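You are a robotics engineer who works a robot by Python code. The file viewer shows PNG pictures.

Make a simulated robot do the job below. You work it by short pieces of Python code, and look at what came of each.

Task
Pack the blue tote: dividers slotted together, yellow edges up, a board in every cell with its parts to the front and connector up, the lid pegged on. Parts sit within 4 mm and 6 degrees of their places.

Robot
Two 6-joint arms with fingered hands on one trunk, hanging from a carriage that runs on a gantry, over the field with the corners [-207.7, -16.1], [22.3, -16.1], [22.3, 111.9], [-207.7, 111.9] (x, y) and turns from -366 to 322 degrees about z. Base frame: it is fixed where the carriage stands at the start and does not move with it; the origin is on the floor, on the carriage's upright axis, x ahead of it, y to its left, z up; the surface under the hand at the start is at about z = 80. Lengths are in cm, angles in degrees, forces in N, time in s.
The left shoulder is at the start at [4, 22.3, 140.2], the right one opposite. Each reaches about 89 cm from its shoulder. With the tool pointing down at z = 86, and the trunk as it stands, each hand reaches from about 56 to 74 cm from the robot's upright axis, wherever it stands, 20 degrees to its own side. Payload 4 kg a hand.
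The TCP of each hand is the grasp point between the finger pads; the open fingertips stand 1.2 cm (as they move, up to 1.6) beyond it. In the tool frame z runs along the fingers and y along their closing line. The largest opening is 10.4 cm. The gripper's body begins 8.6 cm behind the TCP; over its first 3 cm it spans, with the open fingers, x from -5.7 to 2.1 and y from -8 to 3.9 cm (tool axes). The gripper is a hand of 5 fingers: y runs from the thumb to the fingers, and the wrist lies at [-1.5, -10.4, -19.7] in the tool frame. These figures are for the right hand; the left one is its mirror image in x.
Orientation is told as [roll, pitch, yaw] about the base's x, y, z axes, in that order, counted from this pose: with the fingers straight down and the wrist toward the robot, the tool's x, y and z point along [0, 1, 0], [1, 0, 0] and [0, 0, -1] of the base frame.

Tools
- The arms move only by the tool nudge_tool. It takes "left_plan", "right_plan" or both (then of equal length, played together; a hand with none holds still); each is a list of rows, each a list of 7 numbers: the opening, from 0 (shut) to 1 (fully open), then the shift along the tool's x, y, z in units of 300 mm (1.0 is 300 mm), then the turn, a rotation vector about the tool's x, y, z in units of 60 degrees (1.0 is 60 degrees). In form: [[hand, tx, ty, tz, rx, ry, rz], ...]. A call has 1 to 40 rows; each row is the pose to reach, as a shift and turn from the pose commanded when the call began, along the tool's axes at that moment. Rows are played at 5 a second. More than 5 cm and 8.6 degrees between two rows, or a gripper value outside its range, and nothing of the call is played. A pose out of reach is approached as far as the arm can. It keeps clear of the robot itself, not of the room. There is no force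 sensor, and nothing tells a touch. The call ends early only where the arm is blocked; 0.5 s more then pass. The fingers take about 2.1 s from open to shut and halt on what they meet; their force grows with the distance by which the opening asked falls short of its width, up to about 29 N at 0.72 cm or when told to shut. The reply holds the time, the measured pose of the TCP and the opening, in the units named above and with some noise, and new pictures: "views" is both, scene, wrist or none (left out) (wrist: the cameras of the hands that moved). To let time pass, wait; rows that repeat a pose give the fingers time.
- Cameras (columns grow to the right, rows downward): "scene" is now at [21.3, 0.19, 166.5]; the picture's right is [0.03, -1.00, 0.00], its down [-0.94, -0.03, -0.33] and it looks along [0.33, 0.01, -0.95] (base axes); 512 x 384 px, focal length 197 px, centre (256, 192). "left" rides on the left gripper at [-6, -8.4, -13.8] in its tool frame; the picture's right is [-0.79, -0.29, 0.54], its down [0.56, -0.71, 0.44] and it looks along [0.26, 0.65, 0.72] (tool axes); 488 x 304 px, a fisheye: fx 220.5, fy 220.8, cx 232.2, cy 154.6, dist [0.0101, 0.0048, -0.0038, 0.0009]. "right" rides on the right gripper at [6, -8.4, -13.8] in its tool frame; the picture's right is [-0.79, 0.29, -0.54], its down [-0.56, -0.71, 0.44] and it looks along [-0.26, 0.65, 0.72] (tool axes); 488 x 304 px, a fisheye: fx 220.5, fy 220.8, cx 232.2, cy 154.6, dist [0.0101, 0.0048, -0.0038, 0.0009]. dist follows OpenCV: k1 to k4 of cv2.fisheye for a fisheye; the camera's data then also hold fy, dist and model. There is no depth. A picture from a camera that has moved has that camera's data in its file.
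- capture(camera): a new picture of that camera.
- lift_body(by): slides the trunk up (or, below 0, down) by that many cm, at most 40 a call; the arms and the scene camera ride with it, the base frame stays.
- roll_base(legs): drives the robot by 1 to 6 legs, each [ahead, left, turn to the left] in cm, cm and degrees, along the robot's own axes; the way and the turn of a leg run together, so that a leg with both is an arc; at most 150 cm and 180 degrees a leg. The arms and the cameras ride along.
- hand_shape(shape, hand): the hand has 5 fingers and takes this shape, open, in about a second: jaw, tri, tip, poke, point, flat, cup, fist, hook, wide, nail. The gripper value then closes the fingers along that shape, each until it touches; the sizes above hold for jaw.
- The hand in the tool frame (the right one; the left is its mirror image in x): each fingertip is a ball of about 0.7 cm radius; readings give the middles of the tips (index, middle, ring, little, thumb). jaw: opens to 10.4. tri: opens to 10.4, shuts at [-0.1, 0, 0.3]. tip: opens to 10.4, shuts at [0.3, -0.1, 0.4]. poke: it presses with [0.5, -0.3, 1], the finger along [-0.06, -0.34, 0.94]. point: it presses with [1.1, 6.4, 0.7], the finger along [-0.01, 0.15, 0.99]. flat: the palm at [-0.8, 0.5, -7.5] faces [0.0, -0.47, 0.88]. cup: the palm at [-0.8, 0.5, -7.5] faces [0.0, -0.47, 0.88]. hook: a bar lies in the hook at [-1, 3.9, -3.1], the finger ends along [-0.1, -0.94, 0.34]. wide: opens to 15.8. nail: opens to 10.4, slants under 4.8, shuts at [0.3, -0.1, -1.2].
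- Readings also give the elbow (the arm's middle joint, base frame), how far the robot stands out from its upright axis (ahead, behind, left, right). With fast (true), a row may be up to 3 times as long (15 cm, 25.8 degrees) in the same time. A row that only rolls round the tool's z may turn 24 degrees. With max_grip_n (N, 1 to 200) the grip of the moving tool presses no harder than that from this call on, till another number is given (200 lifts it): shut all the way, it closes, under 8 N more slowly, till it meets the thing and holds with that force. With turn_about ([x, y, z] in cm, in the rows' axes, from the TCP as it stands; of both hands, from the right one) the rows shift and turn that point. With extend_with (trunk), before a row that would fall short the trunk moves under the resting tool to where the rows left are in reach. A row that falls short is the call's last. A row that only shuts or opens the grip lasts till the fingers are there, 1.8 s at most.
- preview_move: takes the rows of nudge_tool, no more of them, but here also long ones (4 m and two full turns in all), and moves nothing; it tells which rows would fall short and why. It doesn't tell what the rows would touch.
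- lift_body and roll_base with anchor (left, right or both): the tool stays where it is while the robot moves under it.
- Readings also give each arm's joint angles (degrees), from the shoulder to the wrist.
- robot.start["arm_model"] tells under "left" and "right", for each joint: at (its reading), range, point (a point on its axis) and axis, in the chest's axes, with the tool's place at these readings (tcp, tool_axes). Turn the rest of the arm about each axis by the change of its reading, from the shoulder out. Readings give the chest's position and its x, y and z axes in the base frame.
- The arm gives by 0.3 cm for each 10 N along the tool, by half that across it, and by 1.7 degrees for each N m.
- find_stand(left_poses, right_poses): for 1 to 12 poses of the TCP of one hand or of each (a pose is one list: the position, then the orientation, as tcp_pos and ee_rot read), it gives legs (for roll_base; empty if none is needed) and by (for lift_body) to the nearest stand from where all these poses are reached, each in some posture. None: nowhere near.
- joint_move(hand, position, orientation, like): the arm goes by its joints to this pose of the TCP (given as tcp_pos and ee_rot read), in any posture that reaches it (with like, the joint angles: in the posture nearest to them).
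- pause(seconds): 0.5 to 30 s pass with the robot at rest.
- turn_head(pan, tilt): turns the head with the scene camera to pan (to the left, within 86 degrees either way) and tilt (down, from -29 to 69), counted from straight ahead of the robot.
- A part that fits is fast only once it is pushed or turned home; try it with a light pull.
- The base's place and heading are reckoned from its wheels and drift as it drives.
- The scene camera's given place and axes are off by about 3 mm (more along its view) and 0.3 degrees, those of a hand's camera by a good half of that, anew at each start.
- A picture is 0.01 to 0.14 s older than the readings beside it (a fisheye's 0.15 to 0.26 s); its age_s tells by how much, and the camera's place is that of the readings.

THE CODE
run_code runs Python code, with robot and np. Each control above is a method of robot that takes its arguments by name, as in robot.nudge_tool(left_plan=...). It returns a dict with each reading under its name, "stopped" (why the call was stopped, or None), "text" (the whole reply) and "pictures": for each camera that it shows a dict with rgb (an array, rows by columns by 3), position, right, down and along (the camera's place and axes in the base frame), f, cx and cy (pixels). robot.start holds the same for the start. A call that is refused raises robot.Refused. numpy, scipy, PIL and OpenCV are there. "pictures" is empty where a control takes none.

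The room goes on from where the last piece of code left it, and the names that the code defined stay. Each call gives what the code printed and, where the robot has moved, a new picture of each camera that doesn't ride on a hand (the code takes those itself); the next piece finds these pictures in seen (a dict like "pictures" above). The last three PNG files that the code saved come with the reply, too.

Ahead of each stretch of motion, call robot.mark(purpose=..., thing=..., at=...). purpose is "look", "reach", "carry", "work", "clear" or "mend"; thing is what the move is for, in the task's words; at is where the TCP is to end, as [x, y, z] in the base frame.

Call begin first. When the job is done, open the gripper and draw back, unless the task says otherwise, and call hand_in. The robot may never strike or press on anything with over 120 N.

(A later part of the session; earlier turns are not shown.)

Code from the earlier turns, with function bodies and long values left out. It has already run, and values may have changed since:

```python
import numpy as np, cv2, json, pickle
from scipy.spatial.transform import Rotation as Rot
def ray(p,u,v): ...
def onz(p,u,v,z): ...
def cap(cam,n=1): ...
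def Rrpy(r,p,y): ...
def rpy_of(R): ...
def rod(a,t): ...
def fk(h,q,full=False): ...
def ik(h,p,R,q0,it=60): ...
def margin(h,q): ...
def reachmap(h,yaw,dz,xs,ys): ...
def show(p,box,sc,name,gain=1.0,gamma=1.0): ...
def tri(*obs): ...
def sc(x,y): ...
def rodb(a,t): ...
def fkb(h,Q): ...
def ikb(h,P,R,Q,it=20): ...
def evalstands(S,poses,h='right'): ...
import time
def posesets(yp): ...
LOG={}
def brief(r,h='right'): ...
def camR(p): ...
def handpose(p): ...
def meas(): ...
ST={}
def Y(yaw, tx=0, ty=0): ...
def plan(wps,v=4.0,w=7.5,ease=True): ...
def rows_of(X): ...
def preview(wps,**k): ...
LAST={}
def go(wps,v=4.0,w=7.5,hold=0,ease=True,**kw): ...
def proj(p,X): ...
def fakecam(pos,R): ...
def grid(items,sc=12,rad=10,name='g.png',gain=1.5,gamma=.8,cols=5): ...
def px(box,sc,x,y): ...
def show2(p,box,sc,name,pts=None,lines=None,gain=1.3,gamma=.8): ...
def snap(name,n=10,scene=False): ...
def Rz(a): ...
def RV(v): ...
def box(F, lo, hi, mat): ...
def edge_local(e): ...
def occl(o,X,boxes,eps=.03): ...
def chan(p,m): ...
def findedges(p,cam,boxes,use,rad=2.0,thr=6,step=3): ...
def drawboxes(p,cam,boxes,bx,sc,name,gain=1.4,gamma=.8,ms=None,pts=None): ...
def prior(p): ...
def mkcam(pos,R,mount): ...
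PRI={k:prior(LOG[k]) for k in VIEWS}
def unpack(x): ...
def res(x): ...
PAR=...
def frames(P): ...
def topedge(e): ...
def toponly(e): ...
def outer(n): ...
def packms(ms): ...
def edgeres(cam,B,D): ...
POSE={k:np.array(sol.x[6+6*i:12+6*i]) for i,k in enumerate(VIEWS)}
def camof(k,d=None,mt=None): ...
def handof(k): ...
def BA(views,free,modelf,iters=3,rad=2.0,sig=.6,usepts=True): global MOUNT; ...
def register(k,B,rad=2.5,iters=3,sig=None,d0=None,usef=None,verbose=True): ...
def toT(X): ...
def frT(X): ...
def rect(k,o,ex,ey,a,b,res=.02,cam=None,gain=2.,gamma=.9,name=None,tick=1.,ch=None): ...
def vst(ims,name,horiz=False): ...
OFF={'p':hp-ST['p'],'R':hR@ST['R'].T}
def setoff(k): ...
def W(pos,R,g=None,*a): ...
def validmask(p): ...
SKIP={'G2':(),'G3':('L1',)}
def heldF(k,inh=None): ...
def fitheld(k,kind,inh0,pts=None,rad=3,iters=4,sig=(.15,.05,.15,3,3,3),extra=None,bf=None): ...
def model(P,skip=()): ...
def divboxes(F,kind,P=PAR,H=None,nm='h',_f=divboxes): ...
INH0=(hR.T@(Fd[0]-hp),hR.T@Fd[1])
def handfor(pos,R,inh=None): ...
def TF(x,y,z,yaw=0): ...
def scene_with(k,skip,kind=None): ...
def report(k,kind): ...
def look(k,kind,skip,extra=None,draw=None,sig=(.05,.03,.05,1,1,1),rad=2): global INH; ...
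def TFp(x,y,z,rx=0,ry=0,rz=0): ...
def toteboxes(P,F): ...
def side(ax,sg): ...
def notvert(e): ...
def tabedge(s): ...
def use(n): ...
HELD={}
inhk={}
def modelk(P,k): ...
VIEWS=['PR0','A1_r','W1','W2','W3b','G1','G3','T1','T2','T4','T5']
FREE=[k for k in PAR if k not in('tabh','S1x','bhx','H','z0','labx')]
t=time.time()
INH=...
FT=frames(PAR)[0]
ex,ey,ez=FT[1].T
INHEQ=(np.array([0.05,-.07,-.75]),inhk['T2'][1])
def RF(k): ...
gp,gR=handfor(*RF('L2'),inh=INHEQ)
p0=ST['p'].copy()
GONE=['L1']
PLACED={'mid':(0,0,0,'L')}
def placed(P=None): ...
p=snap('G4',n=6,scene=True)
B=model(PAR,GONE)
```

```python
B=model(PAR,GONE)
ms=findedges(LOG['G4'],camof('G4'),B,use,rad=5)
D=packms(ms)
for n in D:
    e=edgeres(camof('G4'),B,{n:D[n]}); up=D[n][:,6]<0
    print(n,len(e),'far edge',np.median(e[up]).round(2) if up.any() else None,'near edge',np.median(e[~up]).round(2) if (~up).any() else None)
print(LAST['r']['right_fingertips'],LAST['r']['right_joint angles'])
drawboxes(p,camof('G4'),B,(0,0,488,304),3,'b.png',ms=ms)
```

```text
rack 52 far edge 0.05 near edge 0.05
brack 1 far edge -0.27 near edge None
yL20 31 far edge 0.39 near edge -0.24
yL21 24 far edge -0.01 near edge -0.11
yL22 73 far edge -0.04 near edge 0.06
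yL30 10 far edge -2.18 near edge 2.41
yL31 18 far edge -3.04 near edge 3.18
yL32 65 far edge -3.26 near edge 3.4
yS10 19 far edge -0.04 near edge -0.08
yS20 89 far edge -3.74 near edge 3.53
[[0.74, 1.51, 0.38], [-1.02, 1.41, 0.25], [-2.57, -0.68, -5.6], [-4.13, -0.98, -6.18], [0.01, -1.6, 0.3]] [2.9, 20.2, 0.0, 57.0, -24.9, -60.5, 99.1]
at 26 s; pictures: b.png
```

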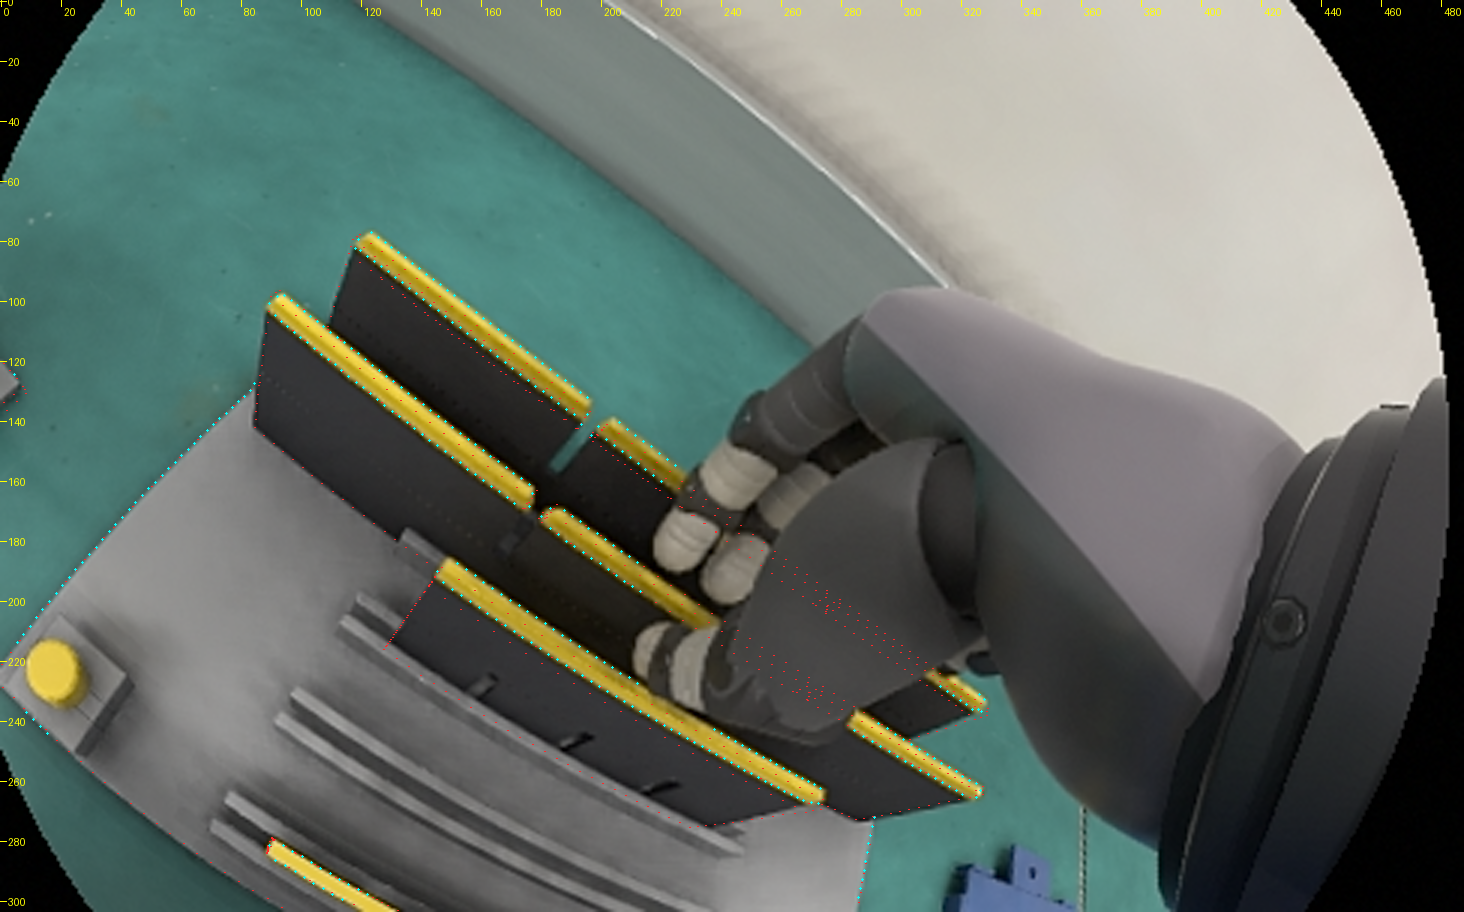

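```python
keep=POSE['G4'].copy()
for excl in(('L2',),('L3','S2'),('L2','L3','S2')):
    uf=lambda n: False if n[1:3] in excl else use(n)
    register('G4',B,rad=5,usef=uf,sig=[.25]*3+[.5]*3)
    D=packms(findedges(LOG['G4'],camof('G4'),B,use,rad=5))
    print(excl,{n:round(float(np.median(np.abs(edgeres(camof('G4'),B,{n:D[n]})))),2) for n in D})
POSE['G4']=keep
show(LOG['G4'],(100,150,300,304),6,'a.png',2.0,.7)
```

```text
G4 n 206 med 0.11 hand [ 39.2  -22.43  86.05] [ -0.92  -5.12 -87.44] | minus cmd [ 0.22 -0.12 -0.03] [-1.2   0.31  0.02]
('L2',) {'rack': 0.06, 'brack': 0.96, 'yL20': 3.05, 'yL21': 3.7, 'yL22': 3.81, 'yL30': 0.23, 'yL31': 0.08, 'yL32': 0.13, 'yS10': 2.14, 'yS20': 0.11}
G4 n 201 med 0.07 hand [ 39.03 -22.56  86.34] [ -0.72  -4.61 -87.26] | minus cmd [ 0.06 -0.25  0.25] [-0.68  0.13  0.22]
('L3', 'S2') {'rack': 0.05, 'brack': 0.21, 'yL20': 0.09, 'yL21': 0.09, 'yL22': 0.06, 'yL30': 2.72, 'yL31': 3.29, 'yL32': 3.37, 'yS10': 0.08, 'yS20': 3.69}
G4 n 72 med 0.05 hand [ 39.   -22.56  86.35] [ -0.6   -4.64 -87.32] | minus cmd [ 0.03 -0.25  0.27] [-0.71  0.01  0.16]
('L2', 'L3', 'S2') {'rack': 0.04, 'brack': 0.52, 'yL20': 0.2, 'yL21': 0.21, 'yL22': 0.35, 'yL30': 2.56, 'yL31': 3.48, 'yL32': 3.73, 'yS10': 0.07, 'yS20': 3.73}
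at 26 s; pictures: a.png
```

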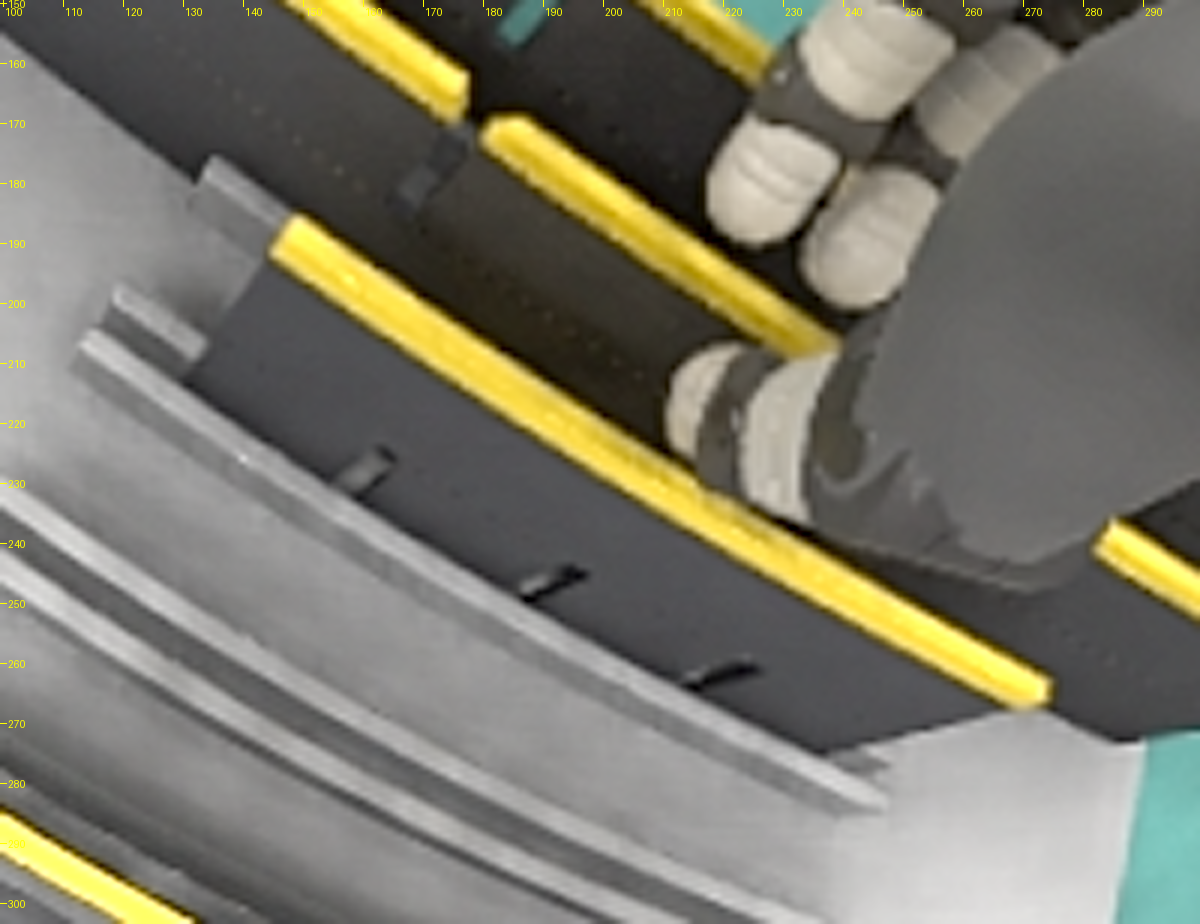

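```python
r=go([(ST['p'],ST['R'],.085)],hold=2)
p=snap('G5',n=6); B=model(PAR,GONE); register('G5',B,usef=lambda n: False if n[1:3] in('L2','L3','S2') else use(n),sig=[.2]*3+[.4]*3,rad=3)
D=packms(findedges(LOG['G5'],camof('G5'),B,use,rad=5))
print({n:round(float(np.median(np.abs(edgeres(camof('G5'),B,{n:D[n]})))),2) for n in D})
print('divider in hand frame',handof('G5')[1].T@(RF('L2')[0]-handof('G5')[0]),r['right_fingertips'],r['right_joint angles'])
show(LOG['G5'],(100,130,300,284),6,'a.png',2.0,.7)
```

```text
t 27.7 rows 3 stopped None | at [ 38.97 -22.51  85.97] [ -0.4   -3.95 -87.27] err [-0.01 -0.2  -0.11] [-0.01 -0.17  0.23] gap 0.68 chest 150.08
G5 n 79 med 0.06 hand [ 38.94 -22.44  86.1 ] [ -0.59  -4.07 -87.32] | minus cmd [-0.04 -0.13  0.02] [-0.13  0.02  0.17]
{'rack': 0.04, 'brack': 0.38, 'yL20': 2.91, 'yL21': 4.23, 'yL22': 4.38, 'yL30': 2.37, 'yL31': 3.32, 'yL32': 3.54, 'yS10': 0.07, 'yS20': 3.86}
divider in hand frame [ 0.09 -0.17 -0.54] [[0.72, 0.92, 0.27], [-0.98, 0.92, 0.34], [-2.65, -0.47, -6.52], [-4.19, -0.83, -6.93], [0.03, -0.8, 0.18]] [3.1, 20.2, 0.0, 56.7, -24.1, -60.3, 98.8]
at 28 s; pictures: scene, a.png
```

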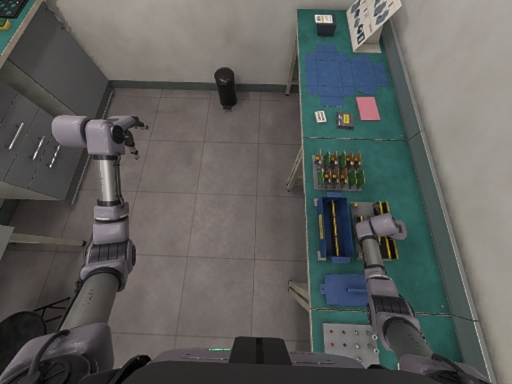

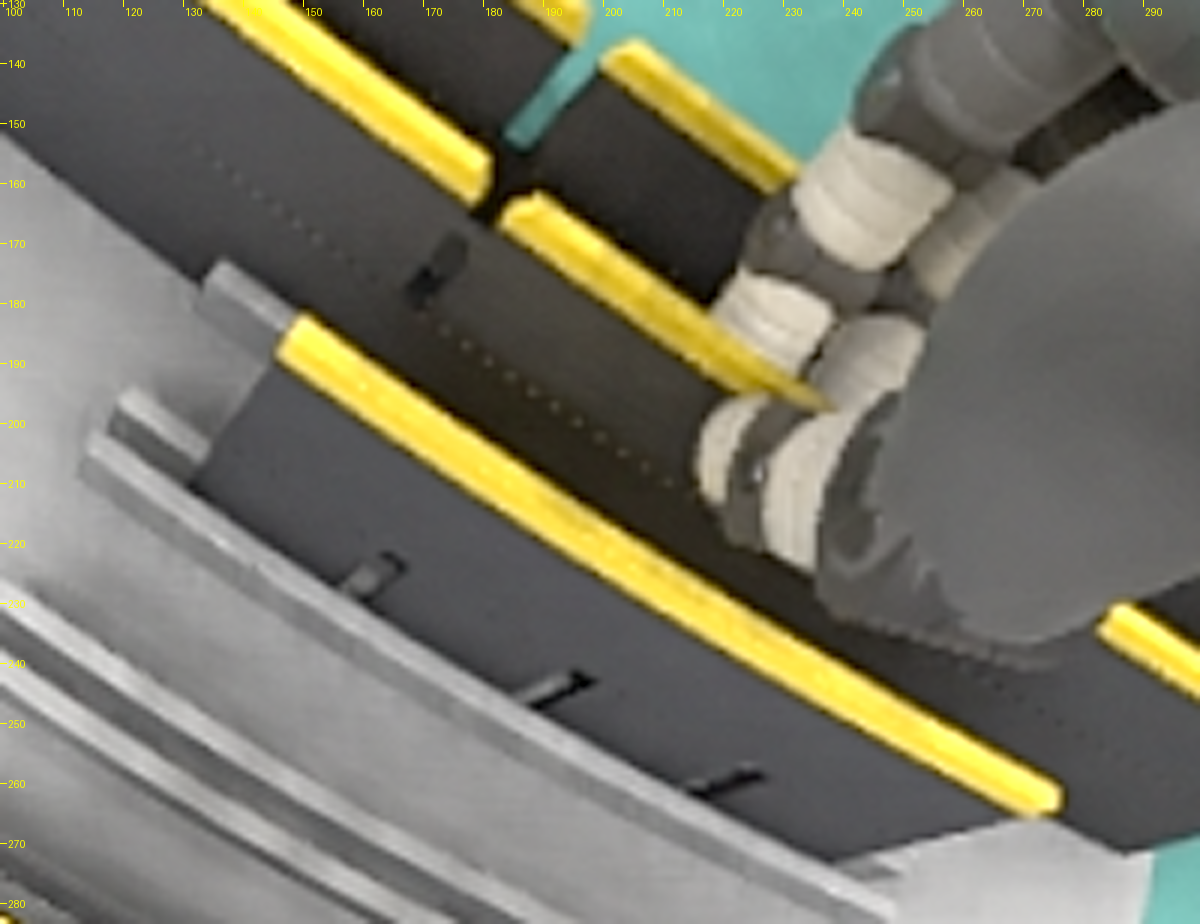

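```python
r=go([(ST['p']+[0.03,.08,-.2],ST['R'],0.0)],hold=2,max_grip_n=26)
p=snap('G6',n=6); B=model(PAR,GONE); register('G6',B,usef=lambda n: False if n[1:3] in('L2','L3','S2') else use(n),sig=[.2]*3+[.4]*3,rad=3)
hp,hR=handof('G6'); Fd=RF('L2'); INH=(hR.T@(Fd[0]-hp),hR.T@Fd[1])
GONE=['L1','L2']
INH=fitheld('G6','L',INH,rad=4,sig=(.1,.2,.1,3,1,1),extra=model(PAR,GONE)); print(INH[0],Rot.from_matrix(INH0[1].T@INH[1]).as_euler('xyz',degrees=True),r['right_fingertips'])
robot.mark(purpose='carry',thing='long divider',at=[39,-2.9,86])
p0=ST['p'].copy()
OFF['p']=np.array([0,-.15,-.2]); OFF['R']=RV([-.1,0,-.05])
tp,tR=handfor(*TF(0,-2.88,96.3),inh=(INH[0],INHEQ[1]))
r=go([(p0+[0,0,2.5],ST['R'],None,1.5),(p0+[0,0.3,8.2],ST['R'],None,3),W((p0+tp)/2*[1,1,0]+[0,0,96.3],tR),W(tp,tR)],v=3.5,hold=2)
LEAN=('L3','S2')
def look(k,kind,draw=None,sig=(.05,.03,.05,1,1,1),rad=2,n=6,bx=(40,60,360,304)):
    global INH
    p=snap(k,n=n); PRI[k]=prior(p); POSE[k]=np.zeros(6)
    B0=model(PAR,skip=GONE); B0.update(placed()); B=dict(B0); F=heldF(k); h=PAR[kind+'L']+.4
    B['occ']=box(F,[-h,-.5,-6.3],[h,.5,.3],'dark')
    register(k,B,usef=lambda n: False if (n[1:3] in LEAN or n[1:2]=='P') else use(n),rad=3)
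    INH=fitheld(k,kind,INH,rad=rad,iters=4,sig=sig,extra=B0); report(k,kind); setoff(k)
    print('inh',INH[0],Rot.from_matrix(INH0[1].T@INH[1]).as_euler('xyz',degrees=True))
    if draw:
        B0.update(divboxes(heldF(k),kind)); drawboxes(p,camof(k),B0,bx,4,draw,gain=1.8)
INH=(INH[0],INHEQ[1])
look('T6','L',draw='b.png',sig=(.1,.06,.1,3,2,2),rad=5)
```

```text
t 28.7 rows 3 stopped None | at [ 39.02 -22.54  85.87] [ -0.42  -4.07 -87.27] err [ 0.02 -0.32 -0.02] [-0.12 -0.14  0.23] gap 0.26 chest 150.08
G6 n 79 med 0.05 hand [ 39.07 -22.38  85.95] [ -0.56  -4.16 -87.35] | minus cmd [ 0.07 -0.15  0.07] [-0.22 -0.02  0.14]
held: n 175 med 0.07 d [ 0.15 -0.2   0.14  3.64 -0.01 -0.17] +- [0.02 0.02 0.03 0.19 0.13 0.1 ]
[ 0.09  0.17 -0.81] [ 7.64 -0.38 -2.87] [[0.59, 0.85, 0.33], [-1.02, 0.66, 0.34], [-2.74, -0.44, -6.47], [-4.33, -0.75, -6.99], [-0.01, -0.33, 0.04]]
t 31.5 rows 13 stopped None | at [39.09 -2.7  95.7 ] [ -0.32  -4.11 -87.79] err [ 0.14 -0.07  0.02] [-0.16 -0.15 -0.12] gap 0.23 chest 150.08
T6 n 181 med 0.08 hand [39.05 -2.67 95.61] [ -0.36  -4.36 -87.71] | minus cmd [ 0.1  -0.03 -0.08] [-0.41 -0.12 -0.05]
held: n 155 med 0.15 d [ 0.02  0.08 -0.06  4.6   0.48 -1.02] +- [0.03 0.02 0.03 0.32 0.15 0.12]
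top mid [ 0.12 -2.75 96.36]  bot + [13.   -2.53 90.26]  bot - [-12.82  -2.08  90.43]  rot [ 4.28  0.39 -1.  ]
inh [ 0.12  0.17 -0.74] [ 8.47  0.26 -3.47]
at 32 s; pictures: scene, b.png
```

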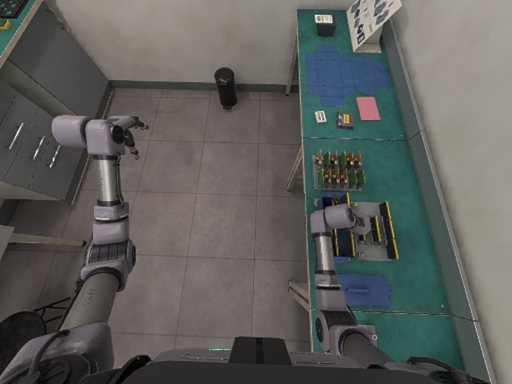

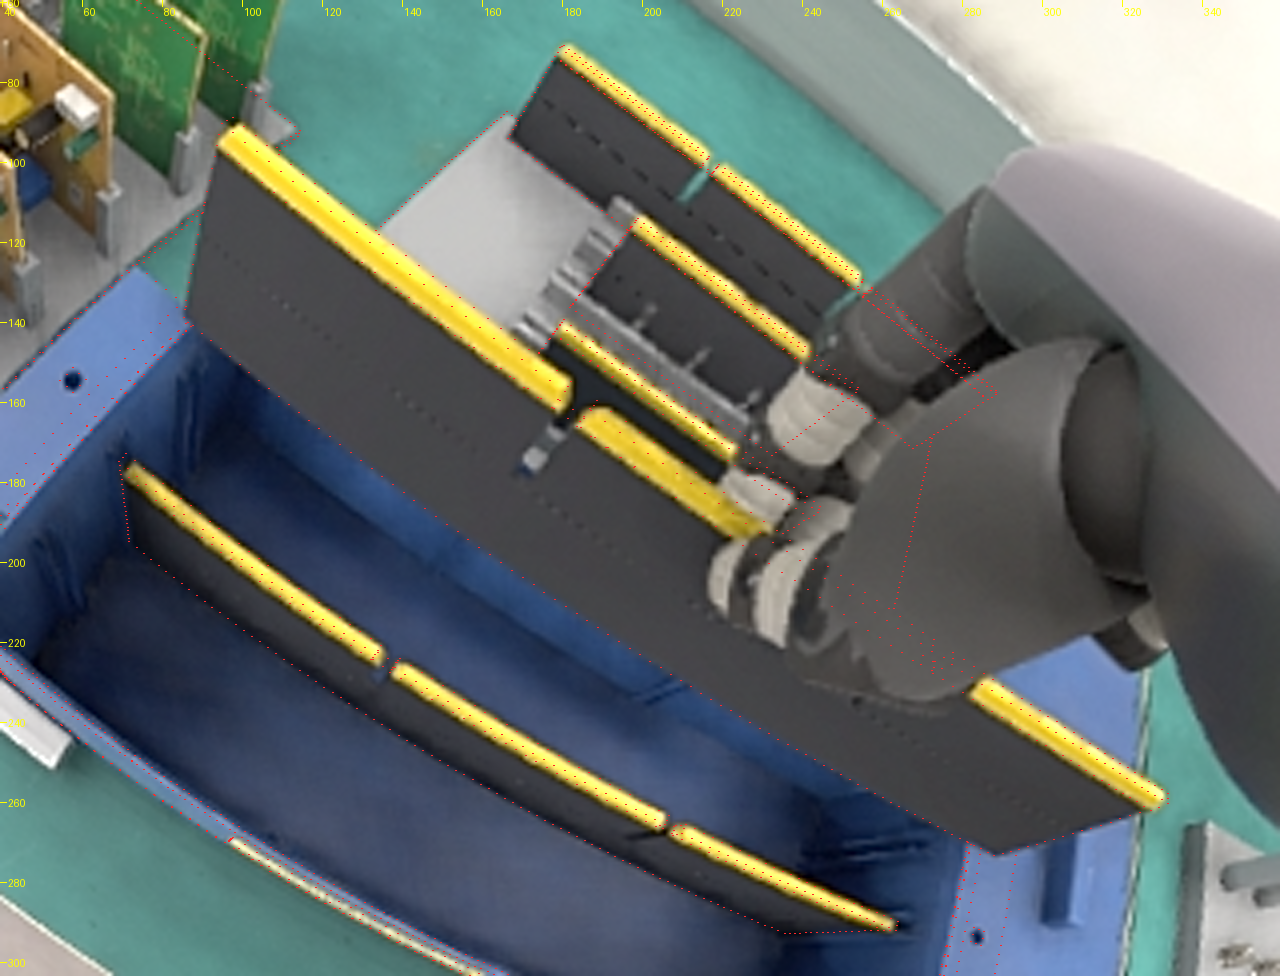

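```python
INH=fitheld('T6','L',INH,rad=2,sig=(.1,.06,.1,3,2,2)); report('T6','L')
OFF['p']=np.array([0.05,-.08,-.2]); OFF['R']=RV([-.25,-.1,-.05])
w1=W(*handfor(*TF(0,-2.88,95.5))); w2=W(*handfor(*TF(0,-2.88,94.1)))
r=go([(w1[0],w1[1],None,.8),(w2[0],w2[1],None,.6)],w=3,hold=2,ease=False)
look('T7','L',draw='b.png')
FT=frames(PAR)[0]; ex,ey,ez=FT[1].T
def ends(k,y0): vst([rect(k,frT([s*12.62,0,0]),-ey,ez,(-y0-2.5,-y0+2.5),(83,91),res=.01,gain=2.6)[0] for s in(1,-1)],'a.png',True)
ends('T7',-2.88)
```

```text
held: n 155 med 0.14 d [-0.    0.    0.    0.01  0.   -0.  ] +- [0.03 0.02 0.03 0.32 0.14 0.12]
top mid [ 0.12 -2.75 96.37]  bot + [13.   -2.52 90.26]  bot - [-12.82  -2.07  90.44]  rot [ 4.28  0.39 -1.  ]
t 32.8 rows 6 stopped None | at [39.05 -3.03 93.48] [  0.09  -8.43 -86.47] err [ 0.17 -0.25 -0.05] [-0.   -0.39  0.24] gap 0.22 chest 150.08
T7 n 191 med 0.09 hand [38.83 -2.87 93.43] [  0.01  -8.45 -86.48] | minus cmd [-0.06 -0.09 -0.11] [-0.02 -0.32  0.22]
held: n 149 med 0.14 d [ 0.02  0.01 -0.    0.1  -0.63 -0.2 ] +- [0.02 0.02 0.02 0.29 0.14 0.12]
top mid [-0.1  -2.89 94.19]  bot + [12.9  -2.84 88.35]  bot - [-12.92  -2.87  87.97]  rot [ 0.33 -0.84  0.07]
inh [ 0.13  0.16 -0.75] [ 8.58 -0.33 -3.76]
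at 33 s; pictures: scene, b.png, a.png
```

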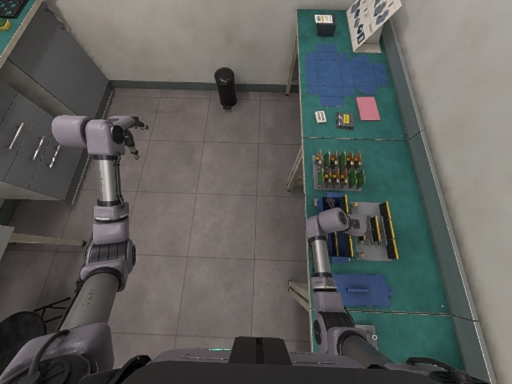

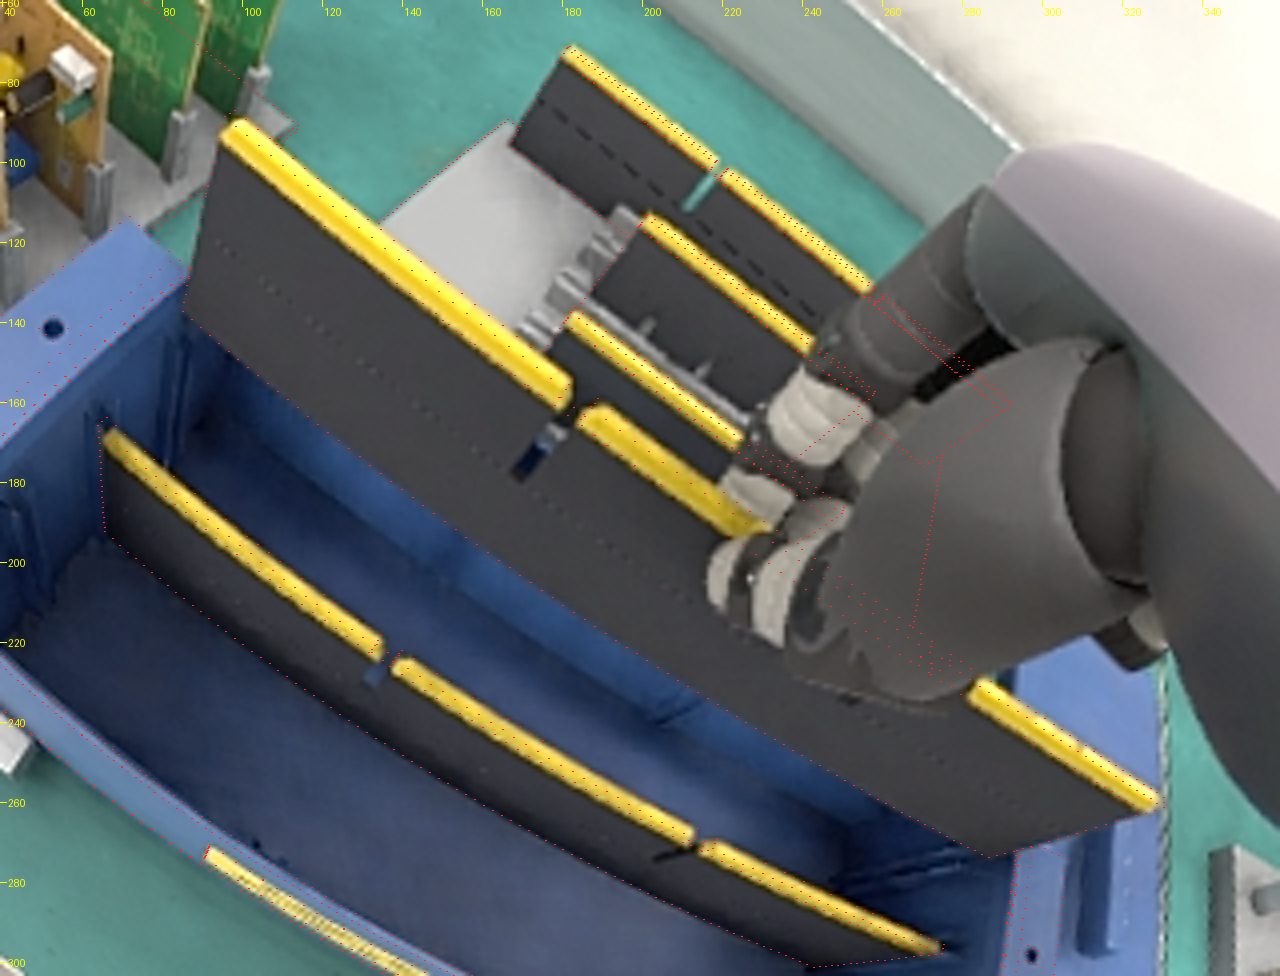

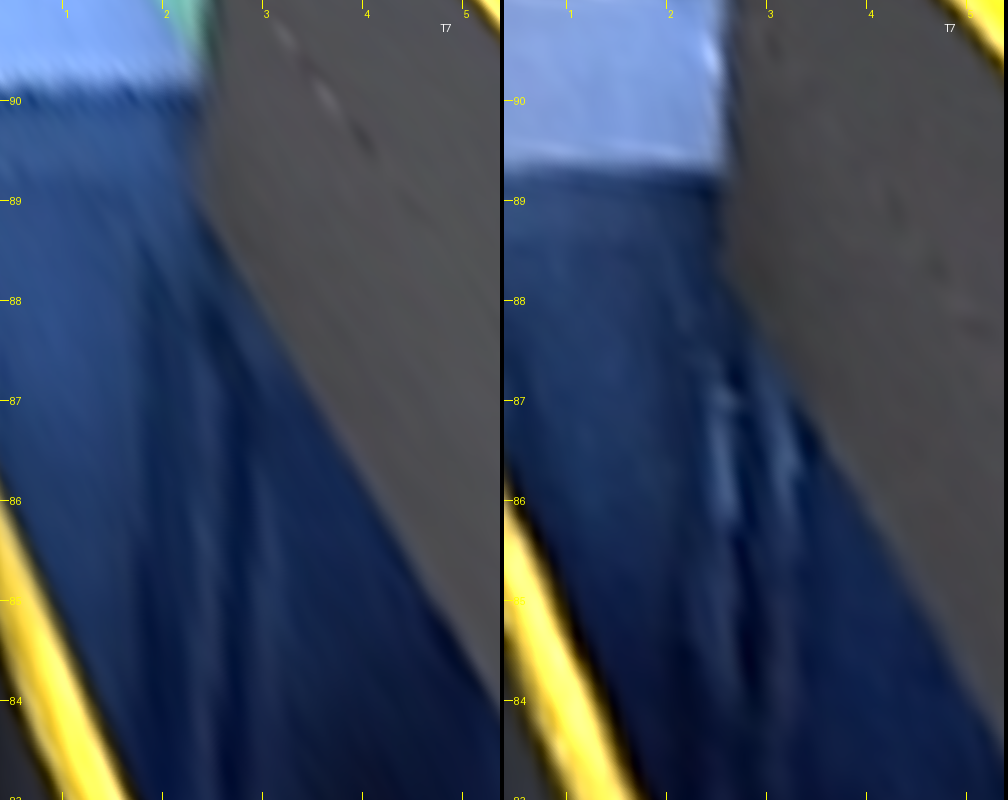

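```python
p0=ST['p'].copy()
r=go([(p0+[0.03,-.02,-1.9],ST['R'],None,.45)],hold=2,ease=False)
look('T8','L',draw='b.png',rad=3,sig=(.1,.05,.1,2,3,2))
```

```text
t 34.3 rows 7 stopped None | at [39.18 -2.98 91.48] [  0.12  -8.33 -86.58] err [ 0.27 -0.18 -0.16] [ 0.1  -0.42  0.14] gap 0.22 chest 150.08
T8 n 201 med 0.10 hand [39.02 -2.82 91.53] [  0.04  -8.49 -86.49] | minus cmd [ 0.1  -0.02 -0.1 ] [-0.07 -0.34  0.22]
held: n 140 med 0.17 d [ 0.   -0.04 -0.08  3.08  0.12  0.1 ] +- [0.03 0.02 0.03 0.58 0.16 0.15]
top mid [ 0.09 -2.93 92.22]  bot + [13.08 -2.53 86.36]  bot - [-12.74  -2.61  86.02]  rot [ 3.36 -0.75  0.17]
inh [ 0.13  0.23 -0.66] [11.65 -0.23 -3.64]
at 34 s; pictures: scene, b.png
```

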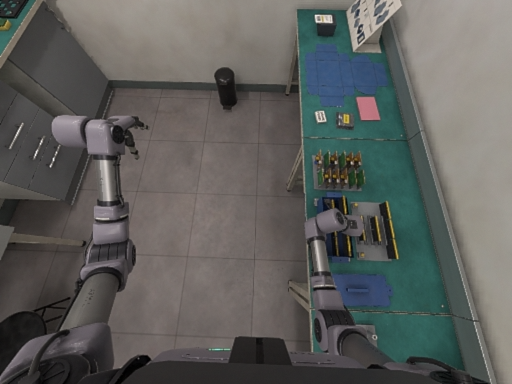

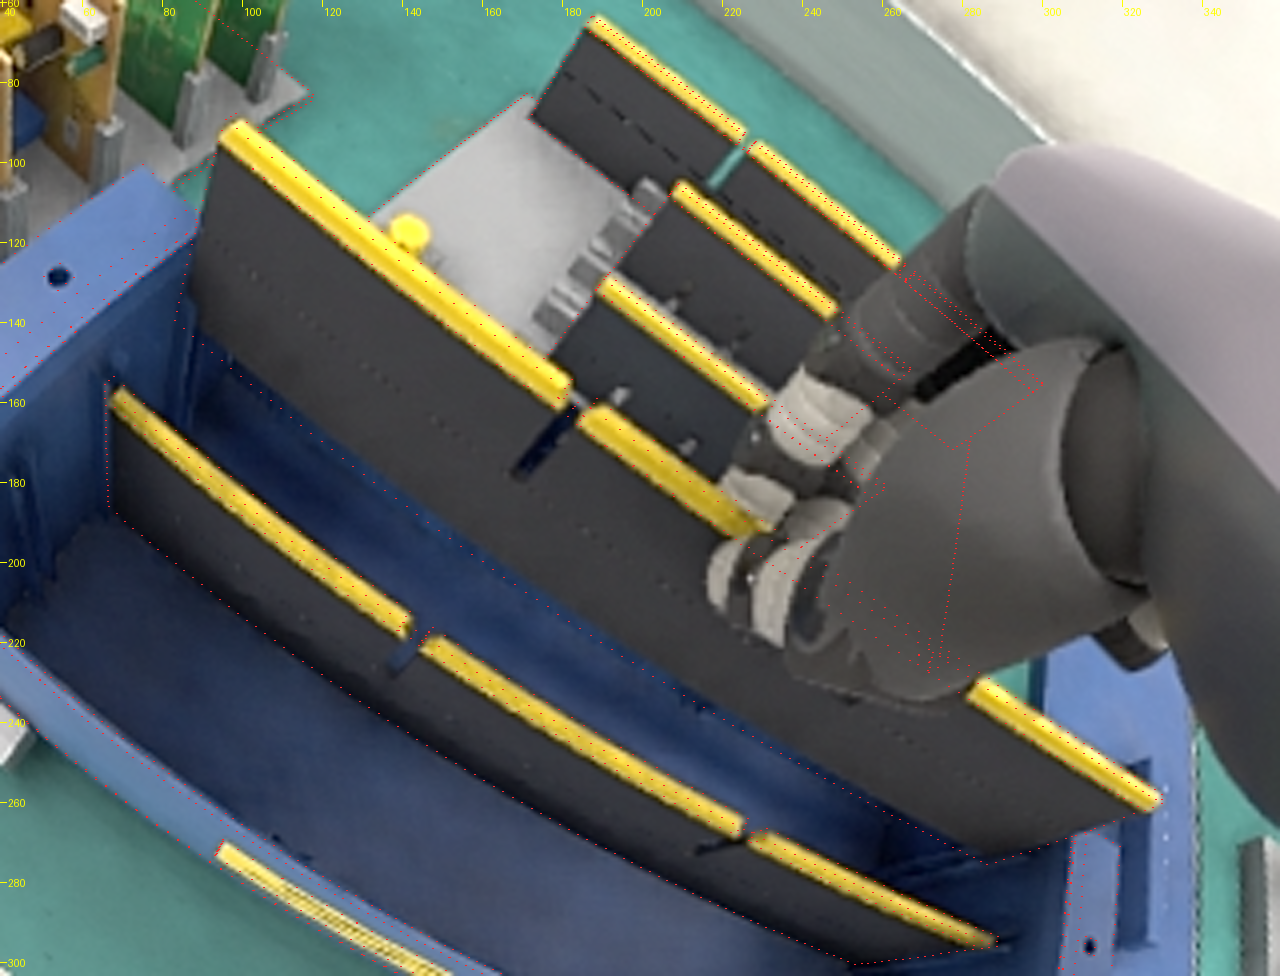

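```python
def chan(p,m):
    key='ch_'+m
    if key not in p:
        a=p['fl']; R,G,B=a[...,0],a[...,1],a[...,2]; lum=(R+G+B)/3
        p[key]={'yellow':(R+G)/2-B,'blue':B-G,'gray':R-G,'lum':lum,'dark':-lum,'red':R,'body':(R-B)-.3*lum}[m]
    return p[key]
def divboxes(F,kind,P=PAR,H=None,nm='h'):
    B={};h=P['LL'] if kind=='L' else P['SL'];t=P['dt'];H=H or P['H']
    B['d'+nm]=box(F,[-h,-t*.85,-H],[h,t*.85,-P['dband']],'body')
    segs=[(-h,h)] if kind=='S' else [(-h,-P['slot']-P['slw']),(-P['slot']+P['slw'],P['slot']-P['slw']),(P['slot']+P['slw'],h)]
    for i,(a,b) in enumerate(segs): B['y%s%d'%(nm,i)]=box(F,[a,-t,-P['dband']],[b,t,0],'yellow')
    return B
INH=(np.array([.13,.16,-.75]),INH0[1]@Rot.from_euler('xyz',[8.58,-.33,-3.76],degrees=True).as_matrix())
for k in('T7','T8'):
    INH=fitheld(k,'L',INH,rad=2,sig=(.05,.03,.05,1,1,1)); report(k,'L')
```

```text
held: n 210 med 0.11 d [-0.   -0.   -0.   -0.17  0.01  0.  ] +- [0.02 0.02 0.02 0.12 0.13 0.11]
top mid [-0.1  -2.89 94.19]  bot + [12.9  -2.85 88.35]  bot - [-12.92  -2.88  87.97]  rot [ 0.17 -0.84  0.07]
held: n 199 med 0.12 d [ 0.01 -0.   -0.    0.06  0.13  0.1 ] +- [0.02 0.02 0.02 0.13 0.14 0.12]
top mid [ 0.1  -2.84 92.29]  bot + [13.09 -2.79 86.43]  bot - [-12.73  -2.86  86.09]  rot [ 0.17 -0.74  0.16]
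at 34 s; pictures: none, as the robot has not moved
```

```python
p0=ST['p'].copy()
r=go([(p0+[-.08,-.05,-5.15],Rot.from_rotvec([0,np.radians(.6),0]).as_matrix()@ST['R'],None,1.1)],hold=1,ease=False)
look('T9','L',draw='b.png',rad=3,sig=(.1,.05,.1,2,3,2))
```

```text
t 35.9 rows 6 stopped None | at [39.   -3.01 86.89] [ -0.49  -9.22 -86.52] err [ 0.17 -0.16  0.4 ] [-0.83 -0.47  0.11] gap 0.22 chest 150.09
T9 n 285 med 0.17 hand [38.95 -2.71 86.76] [ -0.63 -10.61 -86.55] | minus cmd [0.11 0.14 0.27] [-2.22 -0.41  0.06]
held: n 133 med 0.06 d [-0.05 -0.04 -0.01  0.91  1.3  -1.16] +- [0.03 0.04 0.05 1.1  0.28 0.27]
top mid [ 0.01 -2.76 87.51]  bot + [12.8  -3.13 81.24]  bot - [-13.01  -2.6   81.71]  rot [-1.07  1.06 -1.18]
inh [ 0.11  0.21 -0.73] [ 9.37  1.25 -4.58]
at 36 s; pictures: scene, b.png
```

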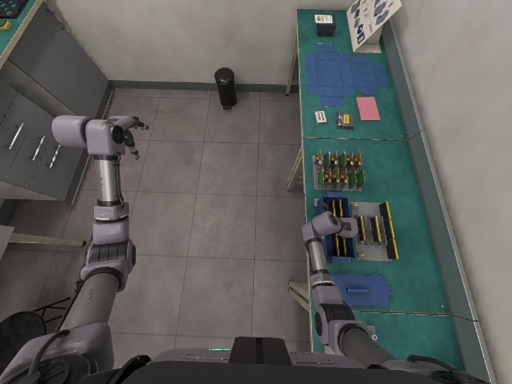

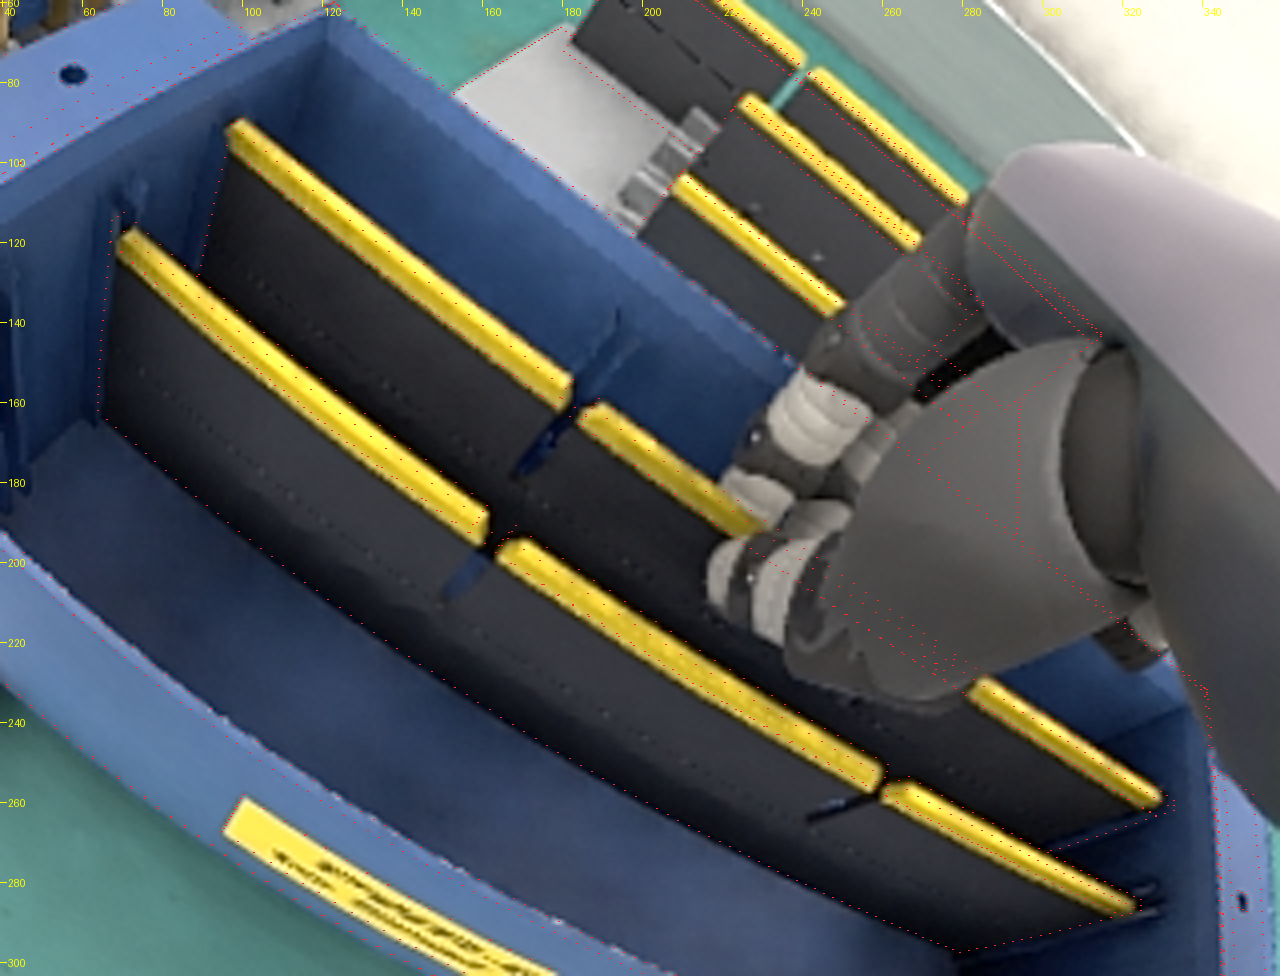

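```python
B=model(PAR,GONE); F=heldF('T9'); B['occ']=box(F,[-13.3,-.5,-6.3],[13.3,.5,.3],'dark')
POSE['T9']=np.zeros(6)
ha=register('T9',B,usef=lambda n: use(n) if n in('rack','brack','yS10') else False,rad=4,sig=[.15]*3+[.3]*3)
drawboxes(LOG['T9'],camof('T9'),B,(0,20,380,304),3,'a.png',gain=1.8)
hb=register('T9',B,usef=lambda n: False if (n in('rack','brack') or n[0]=='y') else use(n),rad=5,iters=5,sig=[.5]*3+[2]*3)
# tote motion that explains the difference
Rm=ha[1]@hb[1].T; print('tote rot',np.degrees(Rot.from_matrix(Rm).as_rotvec()))
for X in([0,-5.95,88.7],[0,5.95,88.7],[0,-5.95,80.4],[0,5.95,80.4]):
    Xw=frT(X); print(X,ha[0]+Rm@(Xw-hb[0])-Xw)
drawboxes(LOG['T9'],camof('T9'),B,(0,20,380,304),3,'b.png',gain=1.8)
s=cap('scene',6); show(s,(290,180,410,300),8,'c.png')
```

```text
T9 n 51 med 0.14 hand [38.99 -2.98 86.92] [ -1.16  -8.81 -85.9 ] | minus cmd [ 0.16 -0.14  0.44] [-0.46  0.22  0.63]
T9 n 236 med 0.10 hand [38.96 -2.72 86.76] [ -0.71 -10.93 -86.57] | minus cmd [0.13 0.13 0.28] [-2.54 -0.35  0.03]
tote rot [2.08 0.58 0.59]
[0, -5.95, 88.7] [ 0.08 -0.33  0.04]
[0, 5.95, 88.7] [-0.04 -0.34  0.47]
[0, -5.95, 80.4] [-0.01 -0.03  0.04]
[0, 5.95, 80.4] [-0.13 -0.03  0.48]
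at 36 s; pictures: a.png, b.png, c.png
```

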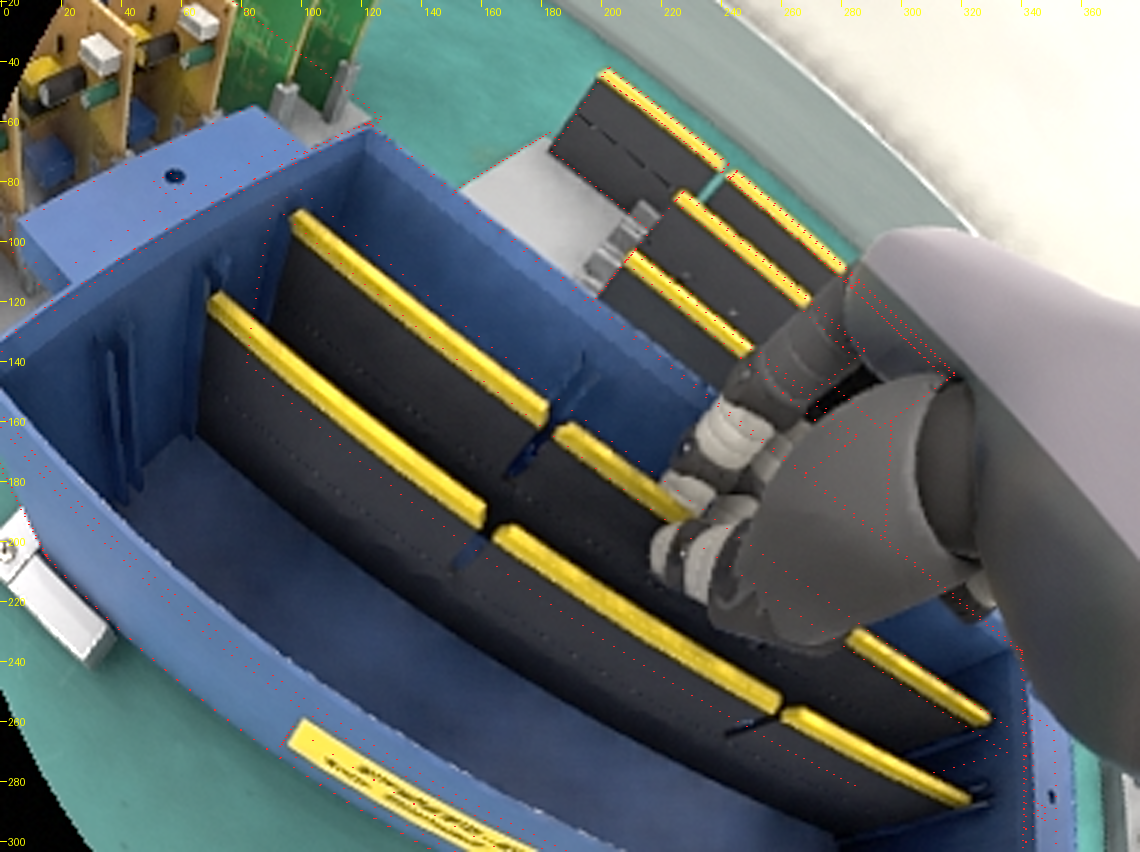

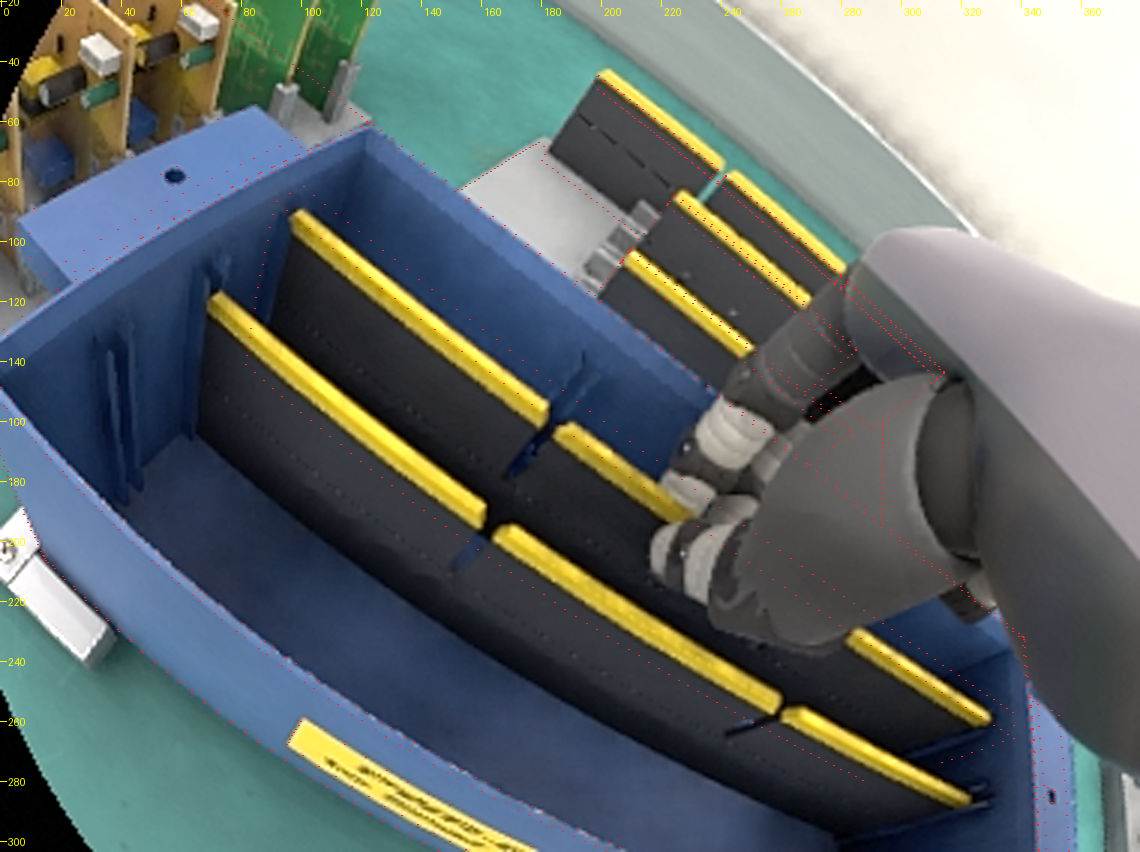

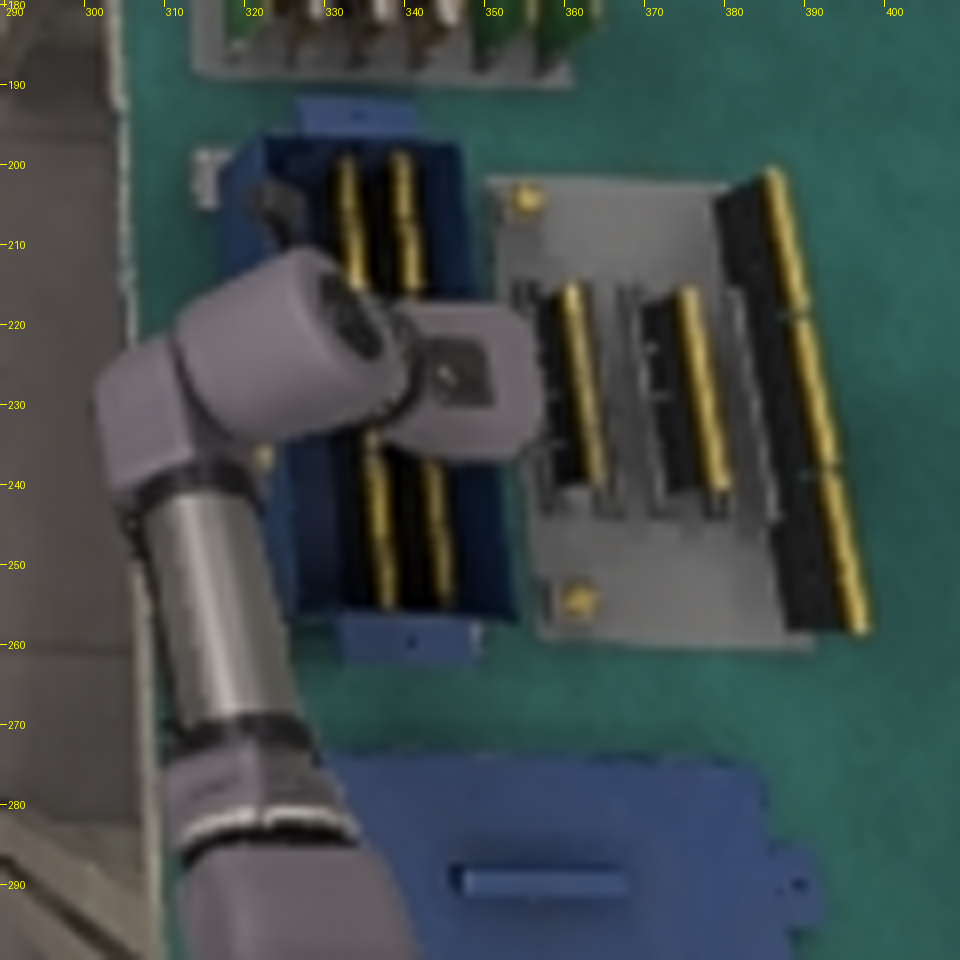

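```python
robot.mark(purpose='clear',thing='long divider',at=[39,-2.9,92])
p0=ST['p'].copy()
r=go([(p0+[0,0.05,1.35],ST['R'],None,.7)],ease=False,hold=1)
r=go([(ST['p'],ST['R'],.11)],hold=1)
p=snap('T10',n=6); B=model(PAR,GONE); PRI['T10']=prior(p); POSE['T10']=np.zeros(6)
PLACED['back']=(0,-2.89,0,'L'); B.update(placed())
ha=register('T10',B,usef=lambda n: use(n) if n in('rack','brack','yS10') else False,rad=4,sig=[.15]*3+[.3]*3)
hb=register('T10',B,usef=lambda n: False if (n in('rack','brack') or n[0]=='y') else use(n),rad=5,iters=5,sig=[.2]*3+[.5]*3)
drawboxes(p,camof('T10'),B,(0,20,380,304),3,'b.png',gain=1.8)
print(r['right_fingertips'])
show(p,(195,100,315,250),8,'a.png',1.6,.8)
```

```text
t 37.0 rows 3 stopped None | at [38.9  -2.97 87.85] [ -0.41  -8.4  -86.58] err [ 0.06 -0.18  0.01] [ 0.   -0.5   0.05] gap 0.16 chest 150.08
t 38.7 rows 2 stopped None | at [38.82 -2.71 87.75] [ -0.43  -8.39 -86.49] err [-0.01  0.09 -0.09] [ 0.01 -0.48  0.14] gap 1.24 chest 150.08
T10 n 56 med 0.06 hand [38.82 -2.69 87.75] [ -0.6   -8.47 -86.53] | minus cmd [-0.01  0.1  -0.08] [-0.08 -0.31  0.08]
T10 n 235 med 0.11 hand [38.9  -2.65 87.75] [ -0.52  -8.5  -86.57] | minus cmd [ 0.07  0.15 -0.08] [-0.1  -0.4   0.05]
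[[0.66, 1.22, 0.37], [-1.0, 1.13, 0.31], [-2.74, -0.44, -6.47], [-4.33, -0.75, -6.99], [0.01, -1.08, 0.14]]
at 39 s; pictures: scene, b.png, a.png
```

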